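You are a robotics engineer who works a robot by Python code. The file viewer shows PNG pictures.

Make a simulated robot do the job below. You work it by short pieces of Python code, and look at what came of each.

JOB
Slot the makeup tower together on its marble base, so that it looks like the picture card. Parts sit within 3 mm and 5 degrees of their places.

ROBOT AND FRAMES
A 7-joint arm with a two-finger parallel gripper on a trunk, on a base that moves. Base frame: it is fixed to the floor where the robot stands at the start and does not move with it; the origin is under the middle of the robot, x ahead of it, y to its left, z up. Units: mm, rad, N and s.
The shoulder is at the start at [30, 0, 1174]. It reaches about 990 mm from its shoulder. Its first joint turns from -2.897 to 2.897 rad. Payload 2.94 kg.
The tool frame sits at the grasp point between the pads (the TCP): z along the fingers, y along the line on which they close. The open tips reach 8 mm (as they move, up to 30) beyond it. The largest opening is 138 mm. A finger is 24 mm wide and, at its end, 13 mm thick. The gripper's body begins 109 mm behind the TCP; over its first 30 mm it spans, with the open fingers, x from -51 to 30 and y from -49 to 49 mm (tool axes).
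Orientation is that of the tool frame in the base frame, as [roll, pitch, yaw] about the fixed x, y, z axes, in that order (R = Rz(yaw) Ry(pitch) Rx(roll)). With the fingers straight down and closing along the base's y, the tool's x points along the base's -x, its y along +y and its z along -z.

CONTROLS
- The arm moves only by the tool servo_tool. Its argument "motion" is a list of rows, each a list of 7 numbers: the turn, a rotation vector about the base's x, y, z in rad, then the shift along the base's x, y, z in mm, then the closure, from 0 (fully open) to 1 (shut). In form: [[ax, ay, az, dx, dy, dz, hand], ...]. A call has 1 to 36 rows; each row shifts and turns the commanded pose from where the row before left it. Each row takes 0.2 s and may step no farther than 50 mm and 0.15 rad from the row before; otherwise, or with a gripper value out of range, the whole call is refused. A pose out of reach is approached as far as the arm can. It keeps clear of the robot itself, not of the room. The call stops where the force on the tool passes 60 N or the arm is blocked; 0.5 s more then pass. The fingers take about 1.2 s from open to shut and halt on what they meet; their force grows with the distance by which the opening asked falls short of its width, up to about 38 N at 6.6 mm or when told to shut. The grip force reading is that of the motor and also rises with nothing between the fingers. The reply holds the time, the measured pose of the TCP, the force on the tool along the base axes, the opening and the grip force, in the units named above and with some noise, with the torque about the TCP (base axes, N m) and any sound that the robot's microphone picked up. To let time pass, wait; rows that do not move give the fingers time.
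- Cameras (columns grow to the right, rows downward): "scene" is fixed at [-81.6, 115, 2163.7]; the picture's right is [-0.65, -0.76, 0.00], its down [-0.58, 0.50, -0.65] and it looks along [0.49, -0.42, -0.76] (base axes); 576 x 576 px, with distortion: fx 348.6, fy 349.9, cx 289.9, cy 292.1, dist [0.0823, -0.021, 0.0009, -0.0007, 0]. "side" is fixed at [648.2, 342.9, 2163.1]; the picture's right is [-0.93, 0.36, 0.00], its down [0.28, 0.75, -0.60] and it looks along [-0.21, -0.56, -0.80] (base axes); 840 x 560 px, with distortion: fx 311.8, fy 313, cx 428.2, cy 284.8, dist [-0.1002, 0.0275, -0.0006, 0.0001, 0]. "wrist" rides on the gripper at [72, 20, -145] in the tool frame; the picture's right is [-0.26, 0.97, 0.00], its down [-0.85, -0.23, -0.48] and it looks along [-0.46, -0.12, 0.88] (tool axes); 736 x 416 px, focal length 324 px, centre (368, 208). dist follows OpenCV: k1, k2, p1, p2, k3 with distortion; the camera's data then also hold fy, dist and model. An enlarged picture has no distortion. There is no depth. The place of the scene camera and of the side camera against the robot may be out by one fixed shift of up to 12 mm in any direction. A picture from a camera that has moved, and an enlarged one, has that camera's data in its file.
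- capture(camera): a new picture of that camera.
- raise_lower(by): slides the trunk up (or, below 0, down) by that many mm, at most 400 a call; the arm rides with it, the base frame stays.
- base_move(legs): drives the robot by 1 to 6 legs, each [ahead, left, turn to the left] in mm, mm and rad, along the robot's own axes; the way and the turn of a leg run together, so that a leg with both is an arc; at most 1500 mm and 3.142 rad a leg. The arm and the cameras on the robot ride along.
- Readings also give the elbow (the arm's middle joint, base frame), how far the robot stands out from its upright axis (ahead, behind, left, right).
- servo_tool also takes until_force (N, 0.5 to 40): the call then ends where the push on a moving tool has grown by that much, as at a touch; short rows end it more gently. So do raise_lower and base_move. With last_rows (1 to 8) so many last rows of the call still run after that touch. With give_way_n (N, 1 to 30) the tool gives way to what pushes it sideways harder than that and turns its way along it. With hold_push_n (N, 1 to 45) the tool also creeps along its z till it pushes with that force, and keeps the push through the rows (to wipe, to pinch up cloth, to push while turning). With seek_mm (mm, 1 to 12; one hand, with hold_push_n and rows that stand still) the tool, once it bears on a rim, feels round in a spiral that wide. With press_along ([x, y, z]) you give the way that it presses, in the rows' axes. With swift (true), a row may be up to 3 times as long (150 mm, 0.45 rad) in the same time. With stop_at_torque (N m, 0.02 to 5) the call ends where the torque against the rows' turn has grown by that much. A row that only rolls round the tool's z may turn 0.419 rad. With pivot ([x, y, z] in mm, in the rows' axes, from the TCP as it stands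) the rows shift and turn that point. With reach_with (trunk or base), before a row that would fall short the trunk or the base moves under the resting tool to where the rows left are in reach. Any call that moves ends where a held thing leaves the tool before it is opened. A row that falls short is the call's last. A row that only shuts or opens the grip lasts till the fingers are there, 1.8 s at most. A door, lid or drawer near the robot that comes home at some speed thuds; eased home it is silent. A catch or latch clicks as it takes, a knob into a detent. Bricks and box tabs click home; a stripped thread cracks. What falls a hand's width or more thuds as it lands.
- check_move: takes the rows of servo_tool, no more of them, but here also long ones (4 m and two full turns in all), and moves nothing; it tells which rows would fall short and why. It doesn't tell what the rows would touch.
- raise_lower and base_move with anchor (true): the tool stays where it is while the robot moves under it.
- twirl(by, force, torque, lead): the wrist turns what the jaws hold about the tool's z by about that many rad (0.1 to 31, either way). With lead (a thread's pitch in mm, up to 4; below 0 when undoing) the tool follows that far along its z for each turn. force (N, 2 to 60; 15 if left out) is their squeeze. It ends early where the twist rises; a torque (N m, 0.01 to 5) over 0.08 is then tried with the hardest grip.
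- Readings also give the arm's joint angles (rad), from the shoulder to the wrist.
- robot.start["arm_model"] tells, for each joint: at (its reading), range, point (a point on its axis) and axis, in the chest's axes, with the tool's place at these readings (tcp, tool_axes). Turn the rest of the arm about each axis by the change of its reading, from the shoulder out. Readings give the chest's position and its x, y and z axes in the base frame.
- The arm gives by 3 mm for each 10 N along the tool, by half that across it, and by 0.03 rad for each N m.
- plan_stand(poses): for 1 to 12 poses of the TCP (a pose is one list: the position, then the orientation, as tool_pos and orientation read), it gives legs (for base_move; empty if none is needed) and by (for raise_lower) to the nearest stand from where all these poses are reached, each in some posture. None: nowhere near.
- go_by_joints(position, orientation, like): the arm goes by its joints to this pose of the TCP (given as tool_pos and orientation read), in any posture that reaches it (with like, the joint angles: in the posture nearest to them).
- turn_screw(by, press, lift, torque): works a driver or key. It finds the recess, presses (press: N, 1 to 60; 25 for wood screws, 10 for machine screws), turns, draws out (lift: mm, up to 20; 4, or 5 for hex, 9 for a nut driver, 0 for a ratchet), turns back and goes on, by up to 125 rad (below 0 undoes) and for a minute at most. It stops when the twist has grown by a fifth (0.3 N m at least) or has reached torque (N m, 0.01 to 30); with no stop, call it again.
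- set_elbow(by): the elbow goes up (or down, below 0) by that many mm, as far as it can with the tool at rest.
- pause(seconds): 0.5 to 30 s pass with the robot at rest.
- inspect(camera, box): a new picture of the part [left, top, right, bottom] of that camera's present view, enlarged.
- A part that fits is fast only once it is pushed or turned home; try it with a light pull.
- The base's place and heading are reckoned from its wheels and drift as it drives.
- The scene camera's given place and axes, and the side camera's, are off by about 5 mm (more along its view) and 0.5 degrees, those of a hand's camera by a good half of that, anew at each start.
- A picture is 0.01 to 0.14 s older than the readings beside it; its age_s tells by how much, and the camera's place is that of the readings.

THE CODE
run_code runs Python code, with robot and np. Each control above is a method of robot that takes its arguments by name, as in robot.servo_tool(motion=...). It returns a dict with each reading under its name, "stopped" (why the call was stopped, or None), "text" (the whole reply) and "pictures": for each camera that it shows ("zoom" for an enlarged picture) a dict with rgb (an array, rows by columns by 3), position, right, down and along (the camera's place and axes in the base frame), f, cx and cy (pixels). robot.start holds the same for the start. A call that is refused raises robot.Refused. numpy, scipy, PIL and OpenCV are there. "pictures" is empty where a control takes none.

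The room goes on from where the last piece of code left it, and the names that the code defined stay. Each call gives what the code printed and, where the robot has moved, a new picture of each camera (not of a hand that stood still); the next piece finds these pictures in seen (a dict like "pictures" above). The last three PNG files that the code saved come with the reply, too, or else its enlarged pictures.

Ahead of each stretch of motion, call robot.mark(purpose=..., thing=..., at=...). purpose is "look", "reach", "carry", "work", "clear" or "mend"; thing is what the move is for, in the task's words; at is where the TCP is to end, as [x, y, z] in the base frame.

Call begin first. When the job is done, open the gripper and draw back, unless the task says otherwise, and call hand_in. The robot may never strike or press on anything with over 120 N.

Request:
begin()

```text
The code runs in /workdir/runs/start0.
time: 0.0
tool_pos: [-108.4, -293.5, 1112.1]
orientation: [3.128, -0.013, -2.982]
ft_force: [0.5, -0.4, 1.2]
ft_torque: [0.01, 0.05, -0.01]
opening: 137.9
finger_force: 0.1
joint angles: [0.325, -0.66, -1.262, 2.187, -0.672, 1.276, -1.438]
elbow: [-182.2, 36.5, 1462.4]
trunk travel left (down, up): [-394.0, 60.0]
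robot x, y, heading: [2.2, 0.5, -0.001]
stands out: [283.0, 283.0, 283.0, 387.0]
chest position: [-0.7, -1.4, 1174.0]
chest axes: [[1.0, 0.0, 0.0], [0.0, 1.0, 0.0], [0.0, 0.0, 1.0]]
at 0 s; pictures: scene, wrist, side
```

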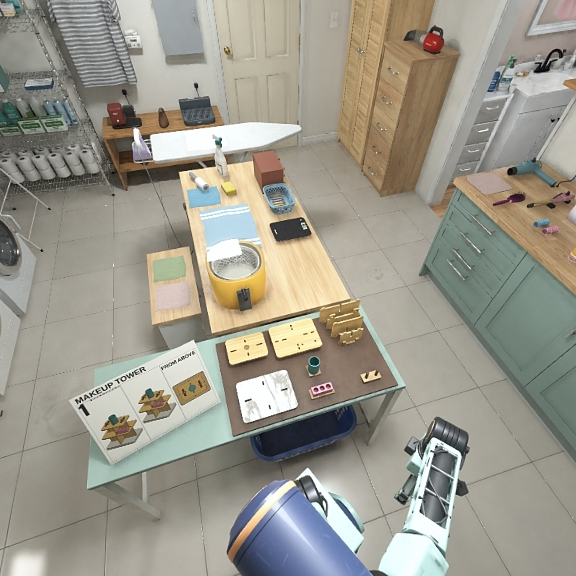

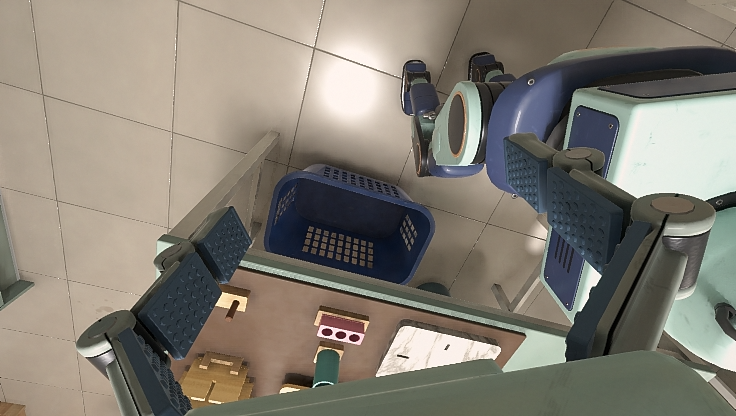

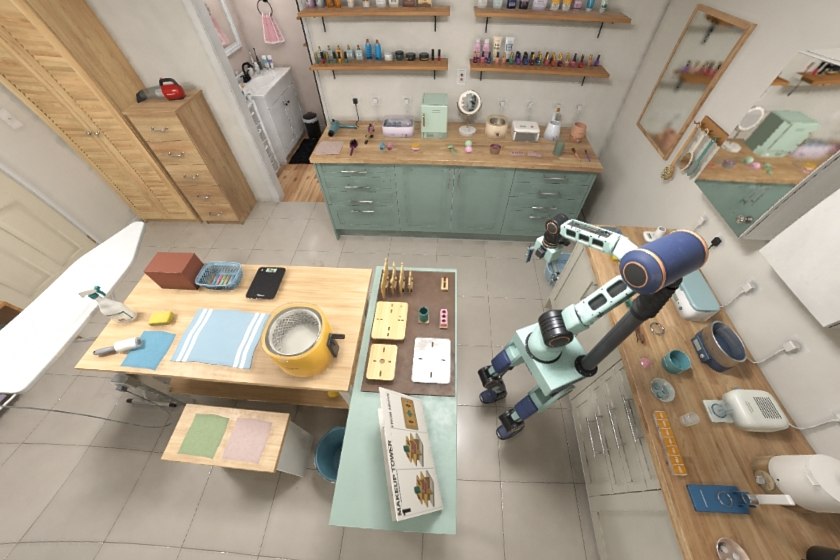

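```python
from PIL import Image
print(robot.start.keys())
print(robot.start['arm_model'])
def save(p,name):
    Image.fromarray(np.asarray(p['rgb']).astype(np.uint8)).save(name)
r=robot.inspect(camera='scene',box=[60,325,230,475]); card=r['pictures']['zoom']; print(r['text']); print({k:v for k,v in card.items() if k!='rgb'}, card['rgb'].shape)
save(card,'card.png')
r=robot.inspect(camera='scene',box=[205,280,415,450]); save(r['pictures']['zoom'],'mat.png')
r=robot.inspect(camera='side',box=[340,250,480,400]); save(r['pictures']['zoom'],'mat2.png')
```

```text
dict_keys(['stopped', 'text', 'time', 'tool_pos', 'orientation', 'ft_force', 'ft_torque', 'opening', 'finger_force', 'joint angles', 'elbow', 'trunk travel left (down, up)', 'robot x, y, heading', 'stands out', 'chest position', 'chest axes', 'pictures', 'arm_model'])
{'at': [0.32498, -0.65973, -1.26275, 2.18725, -0.67125, 1.27566, -1.43833], 'range': [[-2.86234, 2.86234], [-1.46608, 2.05949], [-2.56563, 2.56563], [0.03491, 2.56563], [-2.86234, 2.86234], [-2.00713, 2.00713], [-3.00197, 3.00197]], 'point': [[30.0, 0.0, -140.0], [30.0, 0.0, 0.0], [-32.7, 21.1, 85.3], [-181.7, 37.0, 290.8], [-168.9, -79.1, 282.4], [-104.0, -296.3, 209.7], [-105.0, -295.5, 139.8]], 'axis': [[0.0, 0.0, -1.0], [0.3194, 0.9476, 0.0], [-0.5808, 0.1957, 0.7902], [0.8104, 0.0469, 0.584], [0.2727, -0.9124, -0.3051], [0.9571, 0.2896, -0.0105], [-0.0144, 0.0113, -0.9998]], 'slides': [False, False, False, False, False, False, False], 'tcp': [-107.9, -293.2, -62.2], 'tool_axes': [[-0.9869, -0.1606, 0.0124], [-0.1604, 0.987, 0.0135], [-0.0144, 0.0113, -0.9998]]}
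3.51 times; it has an f, cx and cy of its own
{'position': array([ -81.6,  115. , 2163.7]), 'right': array([-0.6524, -0.7579,  0.    ]), 'down': array([-0.5765,  0.4963, -0.6491]), 'along': array([ 0.4919, -0.4235, -0.7607]), 'f': 1222.6, 'cx': 781.0, 'cy': -79.7, 'age_s': 0.091} (576, 576, 3)
at 0 s; pictures: card.png, mat.png, mat2.png
```

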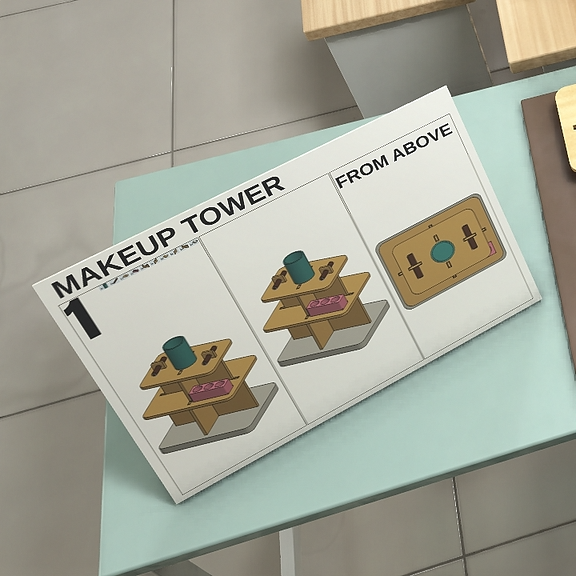

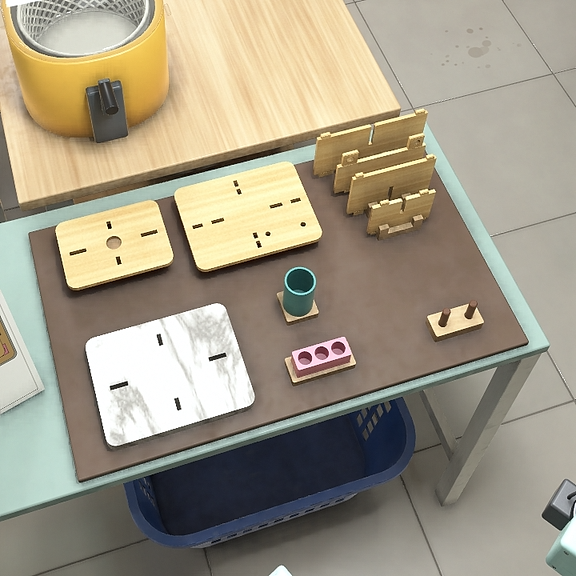

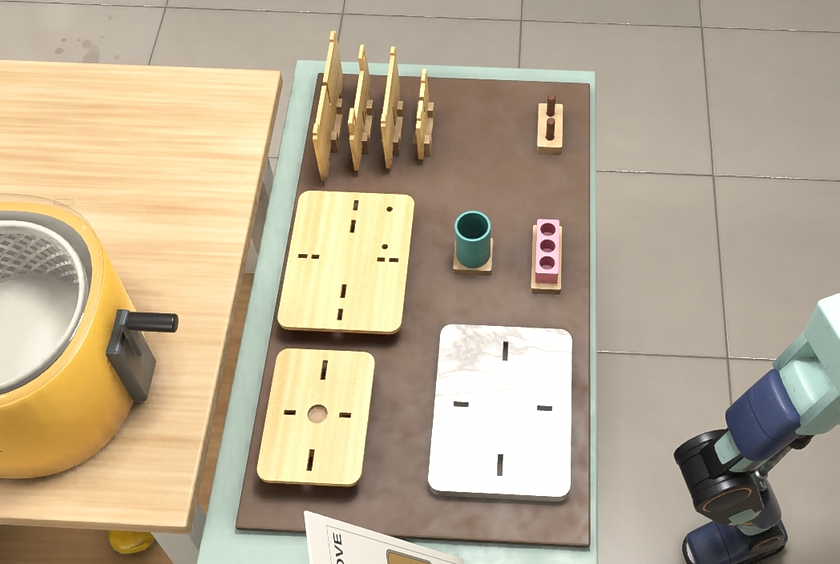

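```python
def zoom(cam,box,name=None,up=1):
    r=robot.inspect(camera=cam,box=box); p=r['pictures']['zoom']
    if name:
        im=Image.fromarray(np.asarray(p['rgb']).astype(np.uint8))
        if up!=1: im=im.resize((int(im.width*up),int(im.height*up)),Image.LANCZOS)
        im.save(name)
    print(r['text'],p['rgb'].shape)
    return p
c1=zoom('scene',[88,398,150,460],'c1.png',1.7)
c2=zoom('scene',[126,374,188,436],'c2.png',1.7)
c3=zoom('scene',[160,357,222,419],'c3.png',1.7)
```

```text
9.57 times; it has an f, cx and cy of its own (576, 576, 3)
9.48 times; it has an f, cx and cy of its own (576, 576, 3)
9.42 times; it has an f, cx and cy of its own (576, 576, 3)
at 0 s; pictures: c1.png, c2.png, c3.png
```

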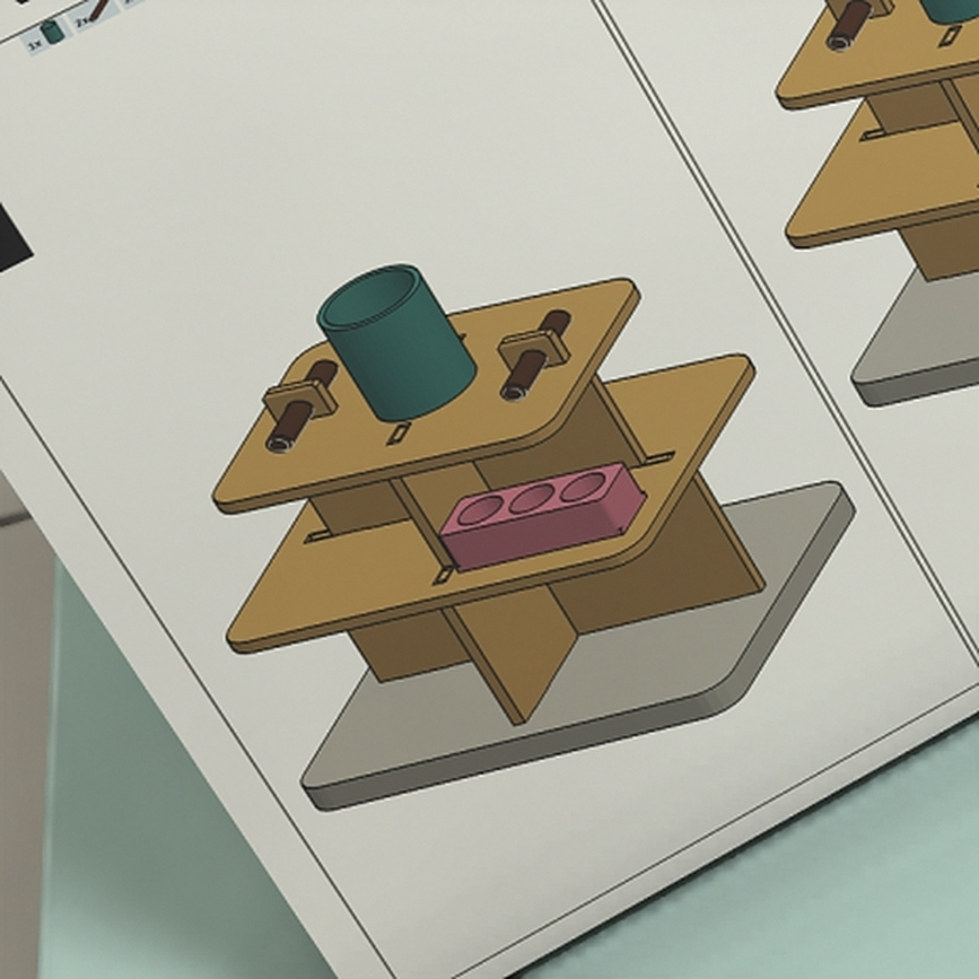

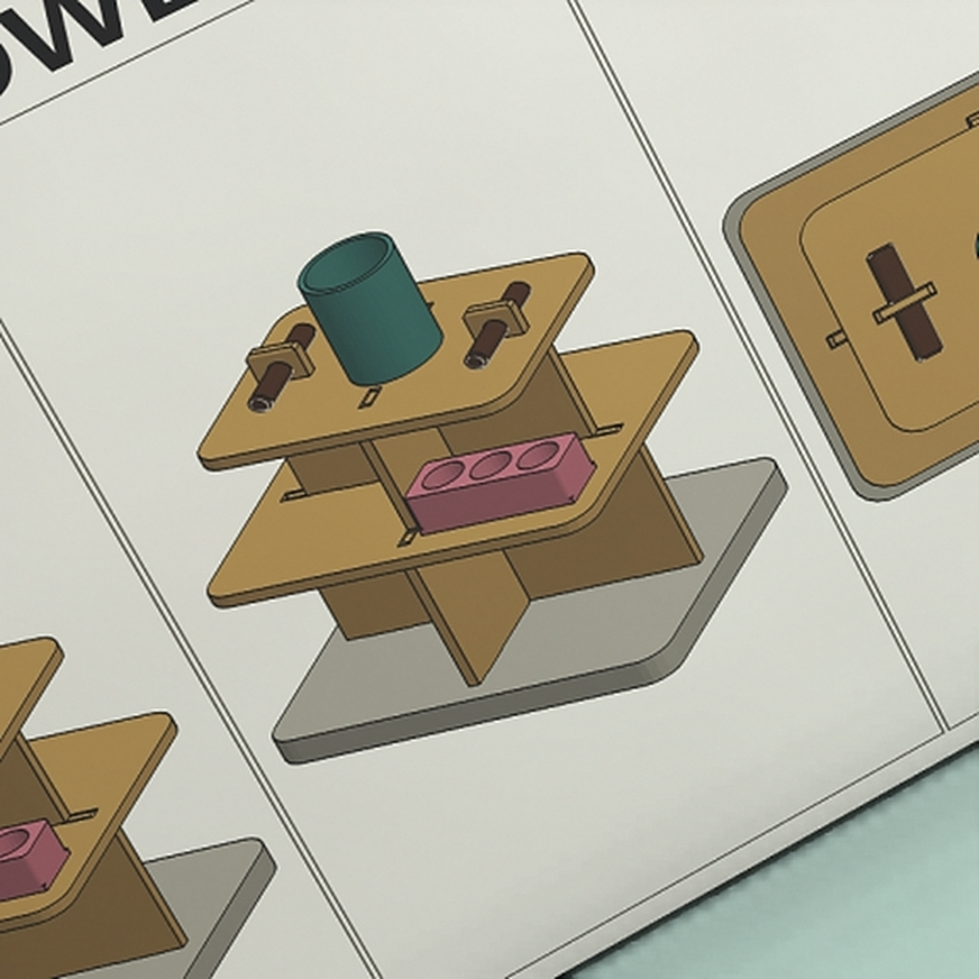

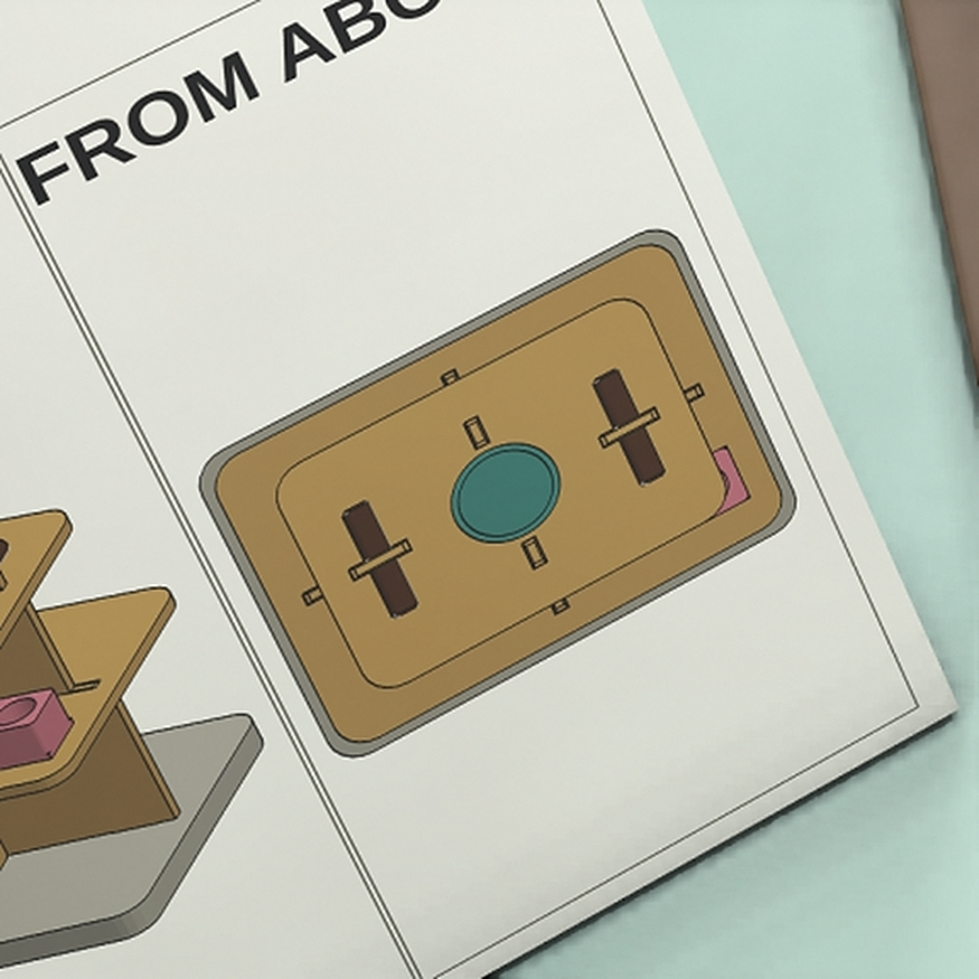

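```python
c4=zoom('scene',[86,368,130,412],'c4.png',1.7)
z1=zoom('scene',[310,292,370,352],'z1.png',1.7)
z2=zoom('side',[365,250,435,305],'z2.png',1.5)
```

```text
13.37 times; it has an f, cx and cy of its own (576, 576, 3)
9.64 times; it has an f, cx and cy of its own (576, 576, 3)
10.24 times; it has an f, cx and cy of its own (564, 840, 3)
at 0 s; pictures: c4.png, z1.png, z2.png
```

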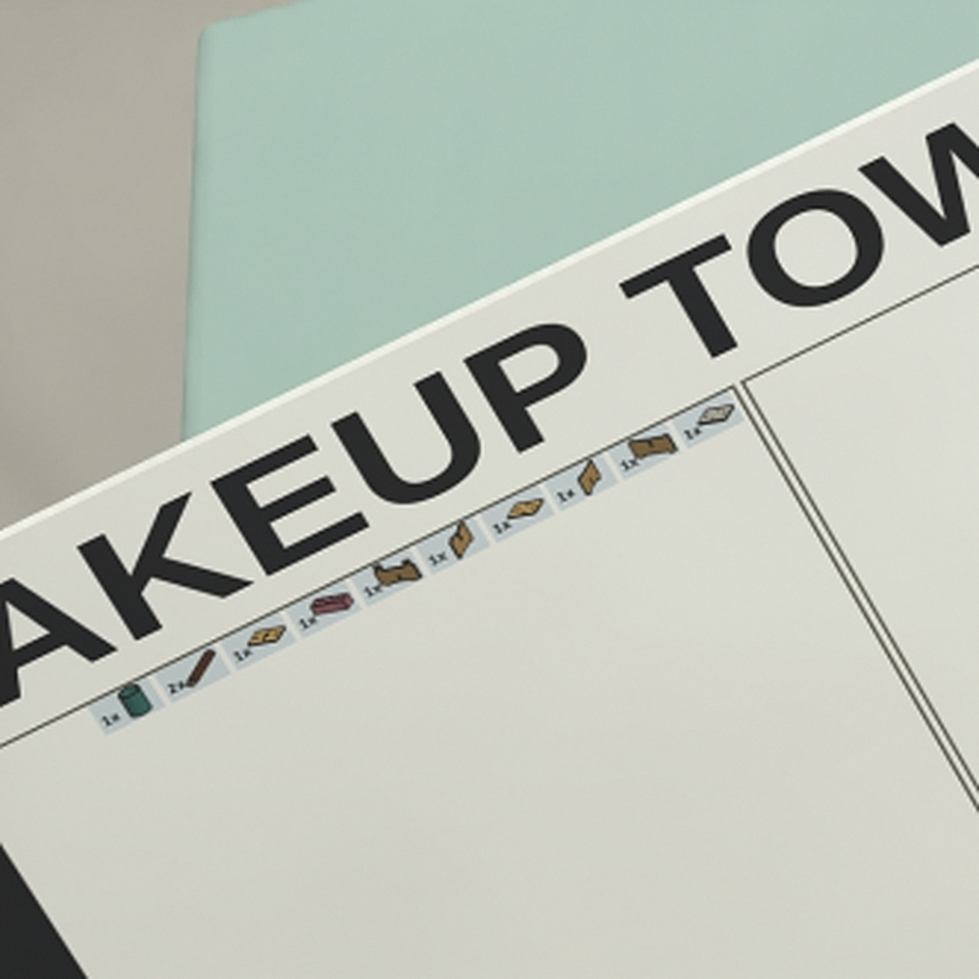

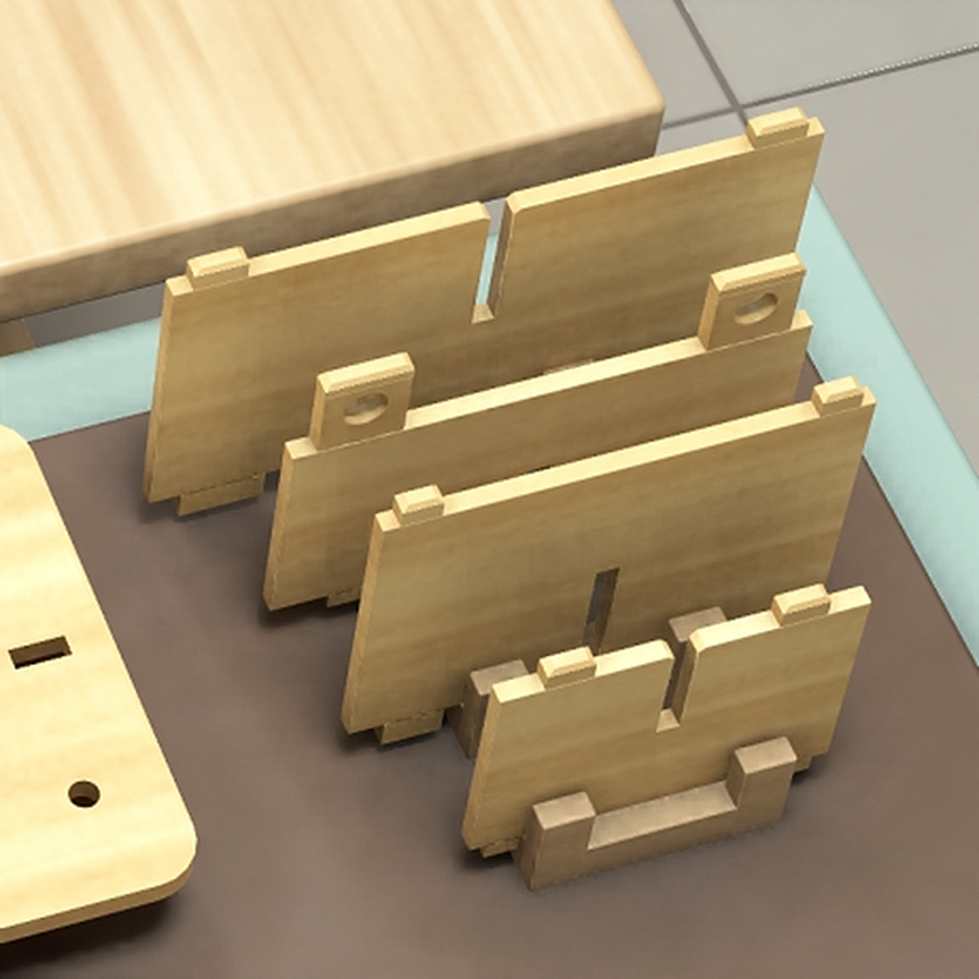

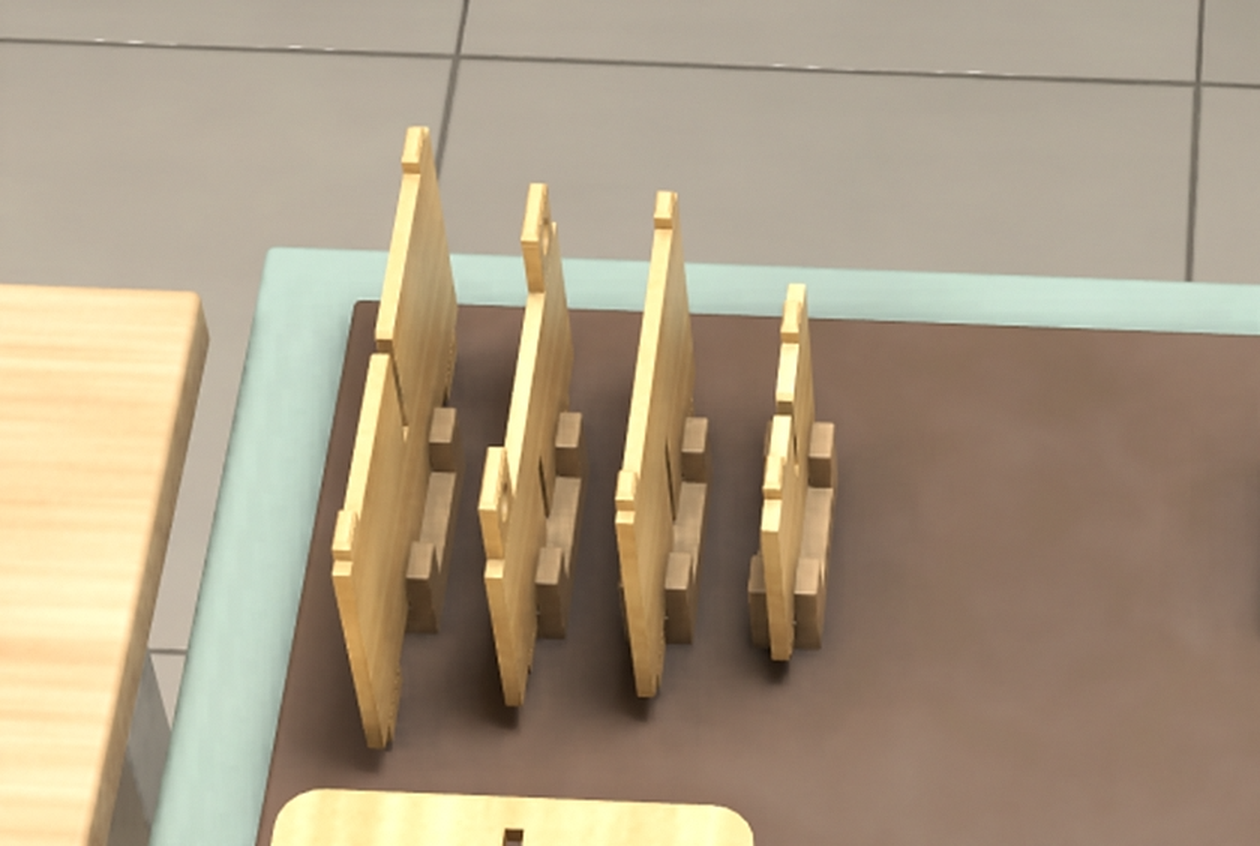

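```python
z3=zoom('scene',[220,305,325,375],'z3.png',2)
z4=zoom('scene',[230,360,305,430],'z4.png',2)
z5=zoom('scene',[298,340,390,405],'z5.png',2)
```

```text
5.50 times; it has an f, cx and cy of its own (576, 576, 3)
7.72 times; it has an f, cx and cy of its own (576, 576, 3)
6.31 times; it has an f, cx and cy of its own (576, 576, 3)
at 0 s; pictures: z3.png, z4.png, z5.png
```

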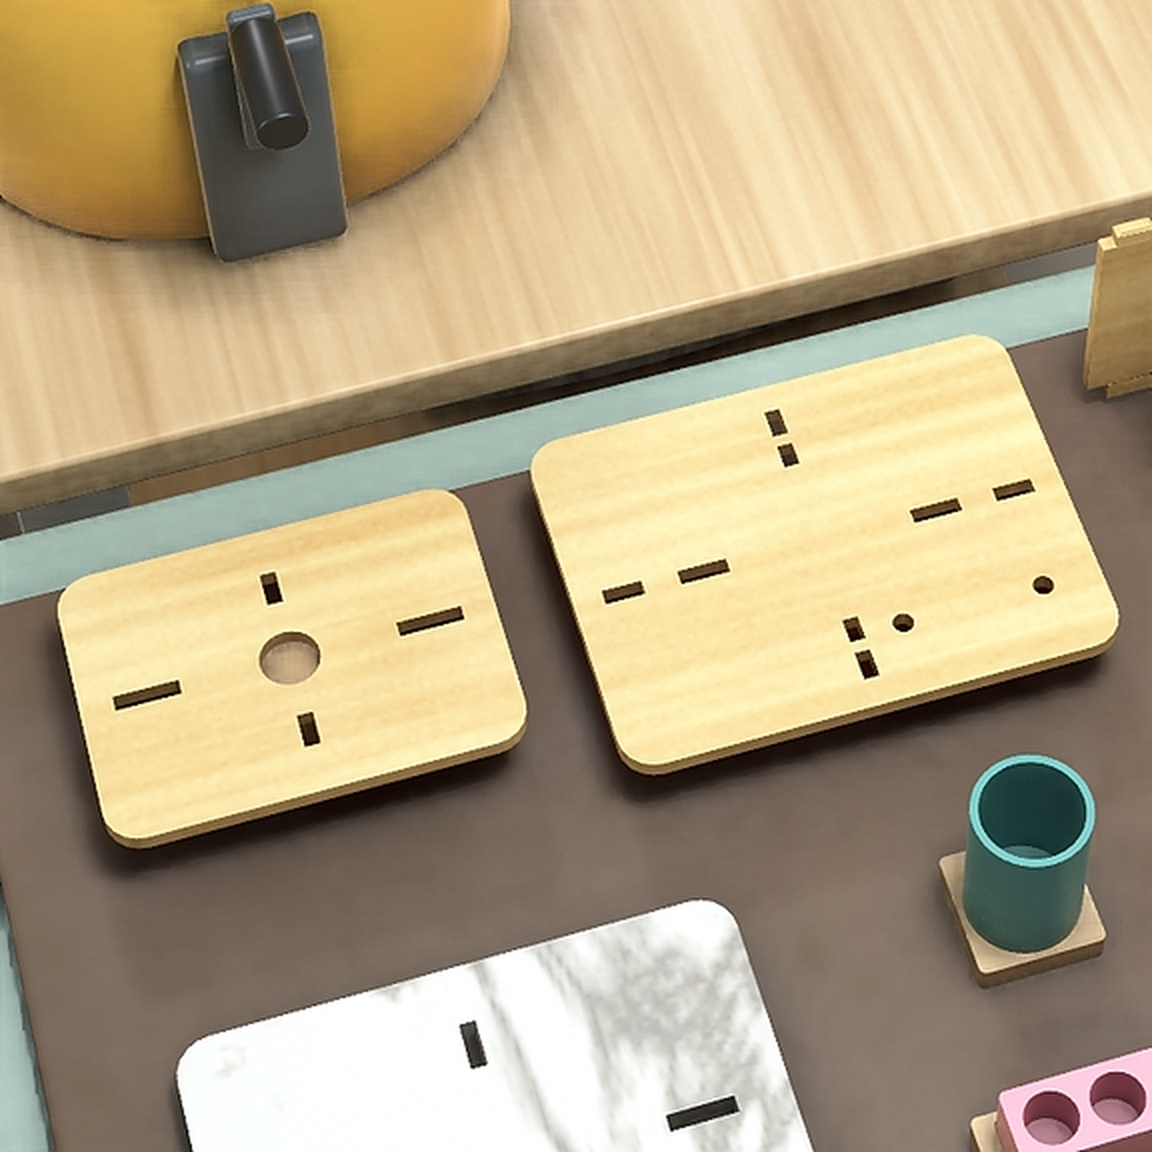

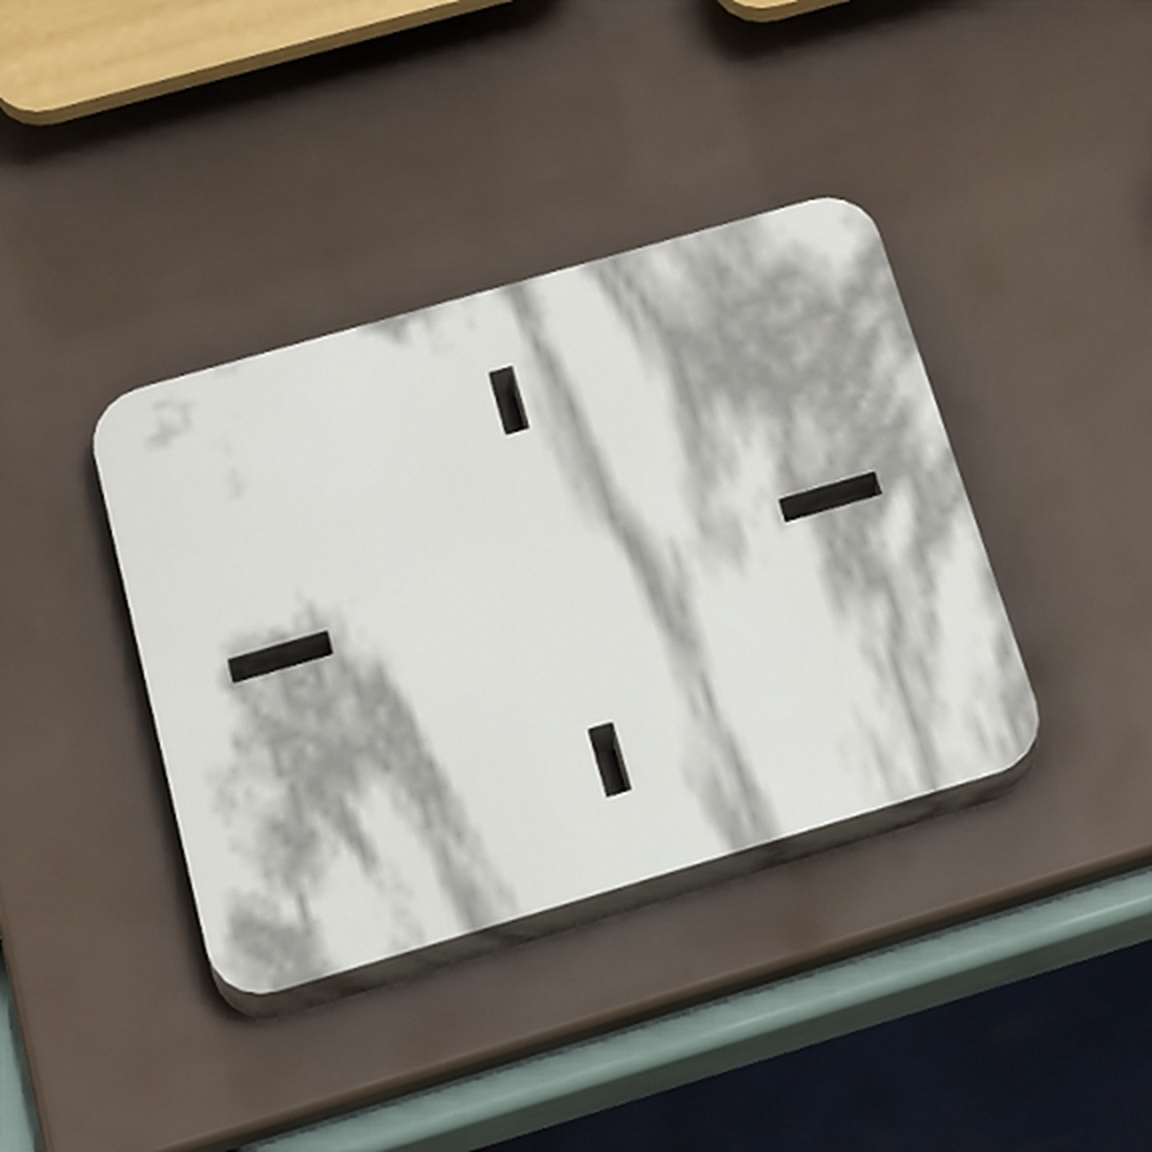

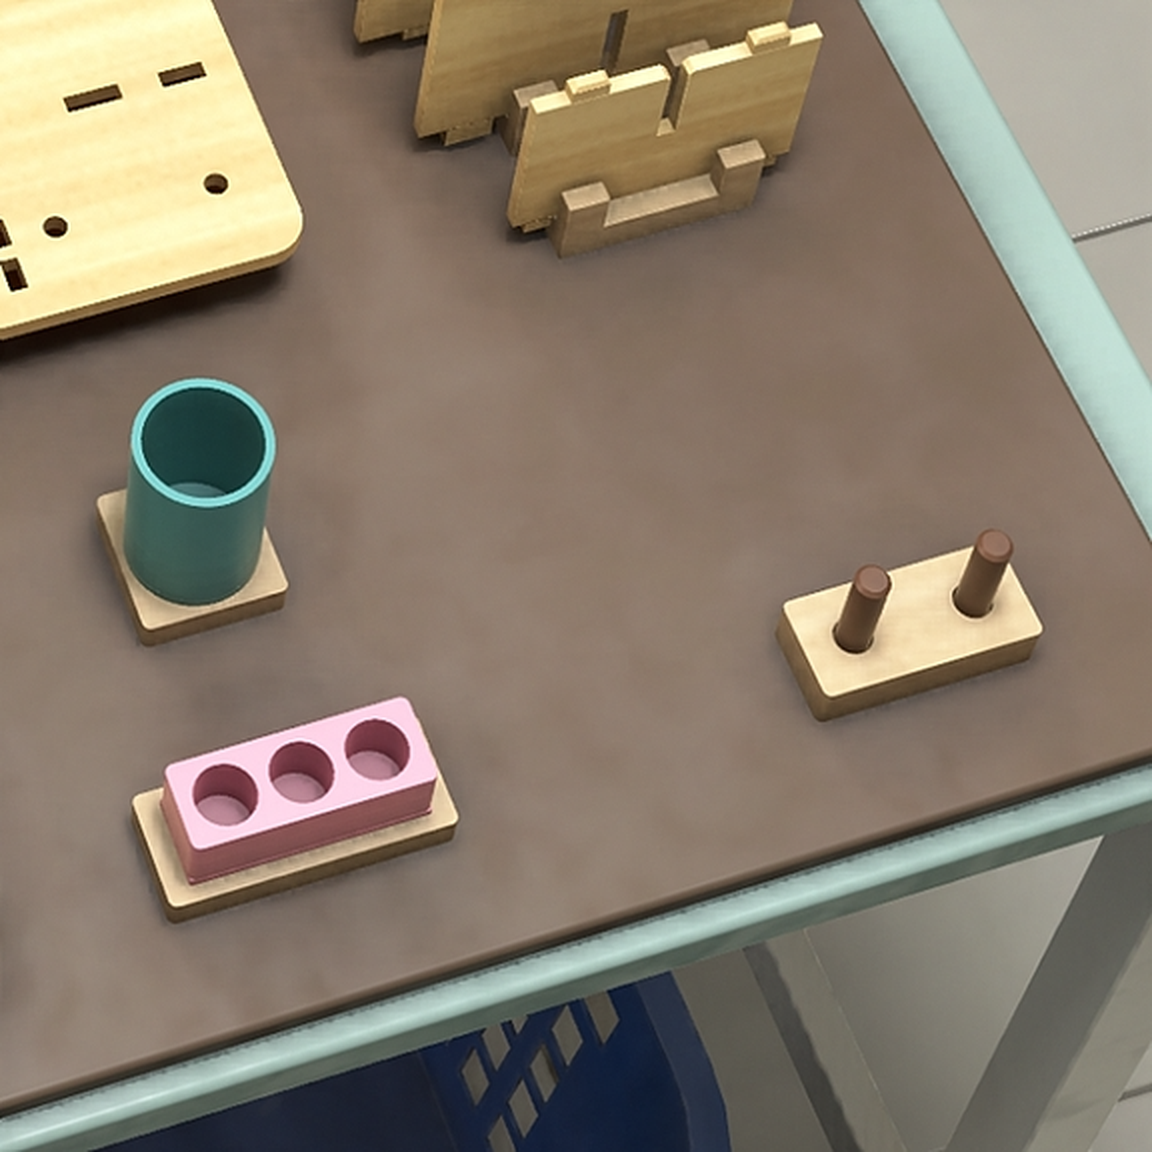

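```python
s3=zoom('side',[360,295,420,385],'s3.png',1.5)
s4=zoom('side',[400,330,465,390],'s4.png',1.5)
s5=zoom('side',[405,270,465,335],'s5.png',1.5)
```

```text
6.18 times; it has an f, cx and cy of its own (564, 840, 3)
9.24 times; it has an f, cx and cy of its own (564, 840, 3)
8.68 times; it has an f, cx and cy of its own (564, 840, 3)
at 0 s; pictures: s3.png, s4.png, s5.png
```

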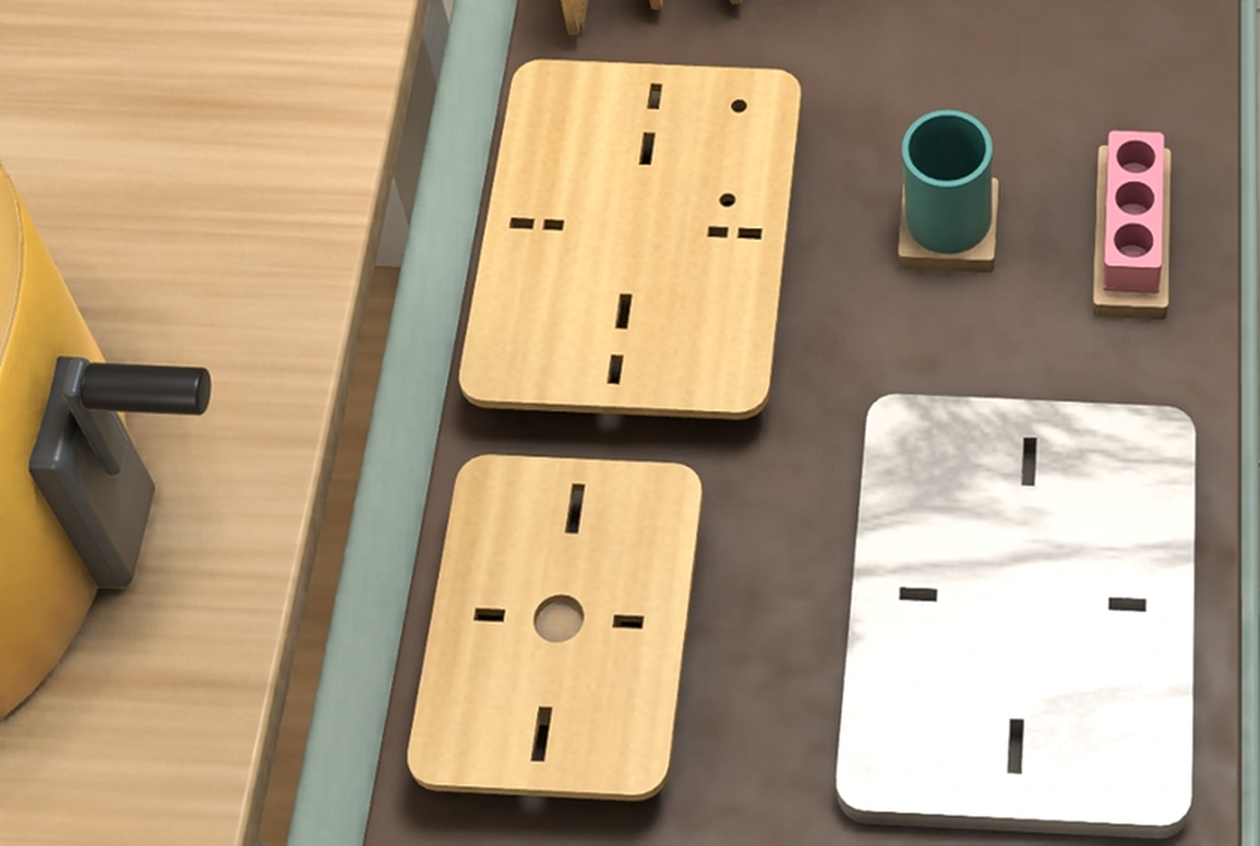

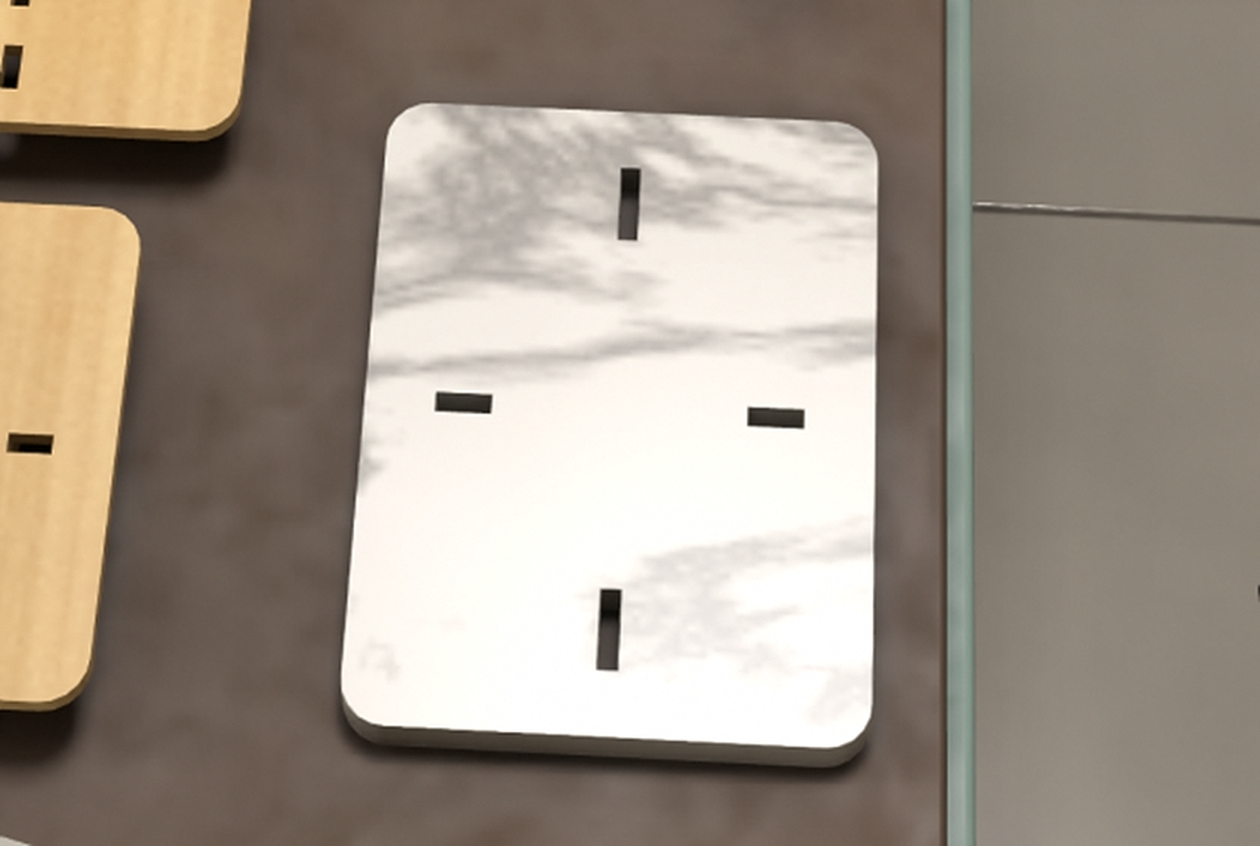

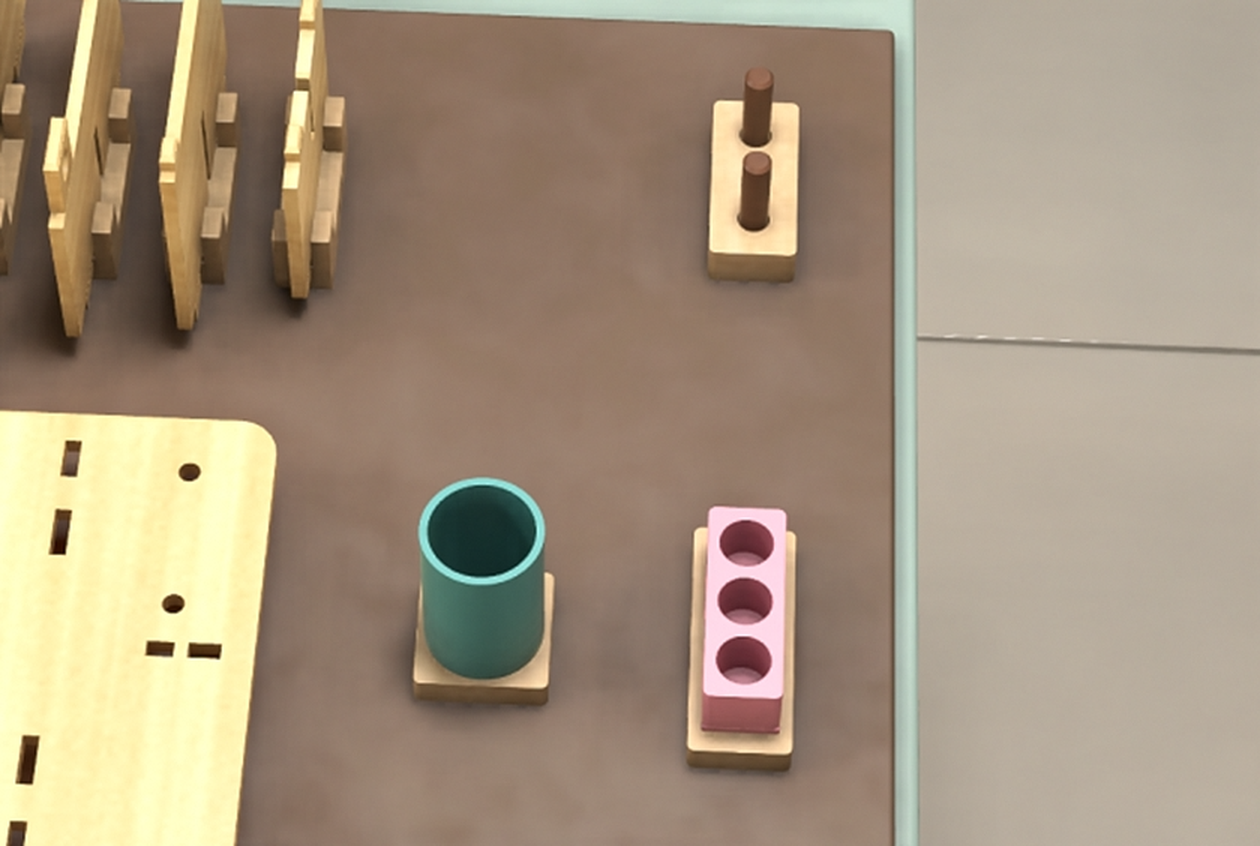

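```python
np.set_printoptions(precision=1,suppress=True,linewidth=160)
def ray(p,u,v,up=1):
    u=(u+0.5)/up-0.5; v=(v+0.5)/up-0.5
    d=np.array(p['right'])*(u-p['cx'])/p['f']+np.array(p['down'])*(v-p['cy'])/p['f']+np.array(p['along'])
    return np.array(p['position'],float),d/np.linalg.norm(d)
def tri(*rays):
    A=np.zeros((3,3));b=np.zeros(3)
    for o,d in rays:
        M=np.eye(3)-np.outer(d,d);A+=M;b+=M@o
    x=np.linalg.solve(A,b)
    e=[np.linalg.norm(np.cross(x-o,d)) for o,d in rays]
    return x,max(e)
def onz(r,z):
    o,d=r;return o+d*(z-o[2])/d[2]
def proj(p,X,up=1):
    d=np.array(X,float)-np.array(p['position']);z=d@np.array(p['along'])
    u=p['cx']+p['f']*(d@np.array(p['right']))/z; v=p['cy']+p['f']*(d@np.array(p['down']))/z
    return np.stack([(u+.5)*up-.5,(v+.5)*up-.5],-1)
F={
'bR':((z4,830,496,2),(s4,629.5,204,1.5)),
'bL':((z4,280.5,656,2),(s4,609,629.5,1.5)),
'bF':((z4,509,400,2),(s4,463.5,402.5,1.5)),
'bN':((z4,609.5,759,2),(s4,776,417.5,1.5)),
'mR':((z3,1013,489,2),(s3,654.5,96,1.5)),
'mR2':((z3,936,510,2),(s3,647,148.5,1.5)),
'mL2':((z3,703,571,2),(s3,624,311,1.5)),
'mL':((z3,623,592,2),(s3,615.5,369,1.5)),
'mF':((z3,776,422.5,2),(s3,521.5,223,1.5)),
'mF2':((z3,788,454.5,2),(s3,553.5,224.5,1.5)),
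'mN2':((z3,854,629,2),(s3,718,232,1.5)),
'mN':((z3,867,664,2),(s3,750,233.5,1.5)),
'mh1':((z3,903,622.5,2),(s3,727.5,199.5,1.5)),
'mh2':((z3,1043,584.5,2),(s3,739,105.5,1.5)),
'tR':((z3,430,620.5,2),(s3,575,508,1.5)),
'tL':((z3,147,695,2),(s3,541.5,733.5,1.5)),
'tF':((z3,270.5,588,2),(s3,489,615,1.5)),
'tN':((z3,309,729,2),(s3,628.5,621.5,1.5)),
'tC':((z3,289.5,657.5,2),(s3,559,618,1.5)),
'cup':((z5,203,442,2),(s5,482,531,1.5)),
'h1':((z5,225,795,2),(s5,743.5,660,1.5)),
'h2':((z5,301.5,772,2),(s5,745,600.5,1.5)),
'h3':((z5,377,749,2),(s5,746.5,542.5,1.5)),
'p1':((z5,872,580,2),(s5,757,161,1.5)),
'p2':((z5,994.5,544,2),(s5,759.5,77,1.5)),
'p1b':((z5,853,637,2),(s5,754,218,1.5)),
'p2b':((z5,972,601,2),(s5,756,134,1.5)),
'AL':((z1,217,258,1.7),(s2:=z2,345,530,1.5)),
'AR':((z1,778,119,1.7),(z2,415,145,1.5)),
'BL':((z1,364,368,1.7),(z2,493,476,1.5)),
'BR':((z1,757,268,1.7),(z2,535,209,1.5)),
'CL':((z1,418,494,1.7),(z2,627,485,1.5)),
'CR':((z1,837,387,1.7),(z2,665,205,1.5)),
'DL':((z1,566,659,1.7),(z2,775,471,1.5)),
'DR':((z1,802,595,1.7),(z2,792,317,1.5)),
}
P={}
for k,(a,b) in F.items():
    x,e=tri(ray(*a),ray(*b));P[k]=x;print(k,x,round(e,2))
for a,b in [('bL','bR'),('bN','bF'),('mL','mR'),('mL2','mR2'),('mN','mF'),('mN2','mF2'),('mh1','mh2'),('tL','tR'),('tN','tF'),('h1','h3'),('p1','p2'),('AL','AR'),('BL','BR'),('CL','CR'),('DL','DR')]:
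    d=P[b]-P[a];print(a,b,(P[a]+P[b])/2,round(np.linalg.norm(d),1),round(np.degrees(np.arctan2(d[1],d[0])),2))
```

```text
bR [ 401.4 -263.6  832.7] 9.23
bL [ 460.9 -128.7  831.8] 8.82
bF [ 478.  -216.6  832.8] 9.03
bN [ 384.2 -175.8  831.5] 8.97
mR [ 516.3 -526.1  856.5] 9.78
mR2 [ 529.7 -495.9  855.7] 9.68
mL2 [ 569.1 -405.7  856. ] 9.43
mL [ 582.5 -375.3  855.7] 9.32
mF [ 604.4 -474.8  856.2] 9.55
mF2 [ 589.  -468.   856.4] 9.63
mN2 [ 509.8 -433.9  854.9] 9.57
mN [ 494.5 -427.1  854.9] 9.58
mh1 [ 499.2 -450.5  855.4] 9.46
mh2 [ 475.5 -504.3  855.9] 9.67
tR [ 622.6 -309.2  855.4] 9.09
tL [ 668.5 -205.   854.8] 8.76
tF [ 676.3 -270.2  855.5] 8.95
tN [ 614.9 -243.9  854.4] 9.01
tC [ 645.4 -257.   855.3] 8.97
cup [ 388.6 -413.6  898.5] 9.13
h1 [ 309.  -351.1  856.3] 9.01
h2 [ 298.6 -374.5  856.7] 9.11
h3 [ 288.4 -397.8  857.1] 9.24
p1 [ 220.6 -551.5  875.6] 9.5
p2 [ 203.2 -590.9  875.9] 9.73
p1b [ 220.2 -551.5  837. ] 9.48
p2b [ 203.  -590.5  837.9] 9.51
AL [ 538.9 -607.5  940.2] 10.09
AR [ 472.1 -757.1  941.4] 10.47
BL [ 488.  -612.8  938.2] 9.8
BR [ 442.  -716.2  939.3] 9.95
CL [ 448.9 -592.9  939.9] 10.09
CR [ 400.6 -701.6  940.3] 10.12
DL [ 397.6 -598.9  915.7] 9.78
DR [ 370.9 -660.1  915.3] 10.36
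bL bR [ 431.1 -196.1  832.3] 147.4 -113.79
bN bF [ 431.1 -196.2  832.2] 102.2 -23.5
mL mR [ 549.4 -450.7  856.1] 164.7 -113.72
mL2 mR2 [ 549.4 -450.8  855.8] 98.5 -113.6
mN mF [ 549.4 -451.   855.5] 119.8 -23.49
mN2 mF2 [ 549.4 -450.9  855.6] 86.2 -23.31
mh1 mh2 [ 487.3 -477.4  855.6] 58.8 -113.76
tL tR [ 645.6 -257.1  855.1] 113.9 -113.77
tN tF [ 645.6 -257.   855. ] 66.9 -23.22
h1 h3 [ 298.7 -374.4  856.7] 51.0 -113.73
p1 p2 [ 211.9 -571.2  875.8] 43.0 -113.94
AL AR [ 505.5 -682.3  940.8] 163.9 -114.07
BL BR [ 465.  -664.5  938.7] 113.2 -114.0
CL CR [ 424.8 -647.2  940.1] 118.9 -113.95
DL DR [ 384.3 -629.5  915.5] 66.8 -113.51
at 0 s; pictures: none, as the robot has not moved
```

```python
g1=zoom('side',[505,200,605,280],'g1.png',1.5)
g2=zoom('scene',[380,405,490,525],'g2.png',1.7)
w0=zoom('wrist',[170,230,540,416],'w0.png',2)
print({k:v for k,v in w0.items() if k!='rgb'})
print({k:v for k,v in robot.start['pictures']['wrist'].items() if k!='rgb'})
```

```text
6.81 times; it has an f, cx and cy of its own (564, 840, 3)
5.01 times; it has an f, cx and cy of its own (576, 576, 3)
1.99 times; it has an f, cx and cy of its own (416, 736, 3)
{'position': array([-179.8, -287.7, 1258.3]), 'right': array([0.1, 1. , 0. ]), 'down': array([ 0.9, -0.1,  0.5]), 'along': array([ 0.5, -0. , -0.9]), 'f': 644.6, 'cx': 393.9, 'cy': 2.2, 'age_s': 0.078}
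{'position': array([-179.8, -287.7, 1258.3]), 'right': array([0.1, 1. , 0. ]), 'down': array([ 0.9, -0.1,  0.5]), 'along': array([ 0.5, -0. , -0.9]), 'f': 324.0, 'cx': 368.0, 'cy': 208.0, 'age_s': 0.078}
at 0 s; pictures: g1.png, g2.png, w0.png
```

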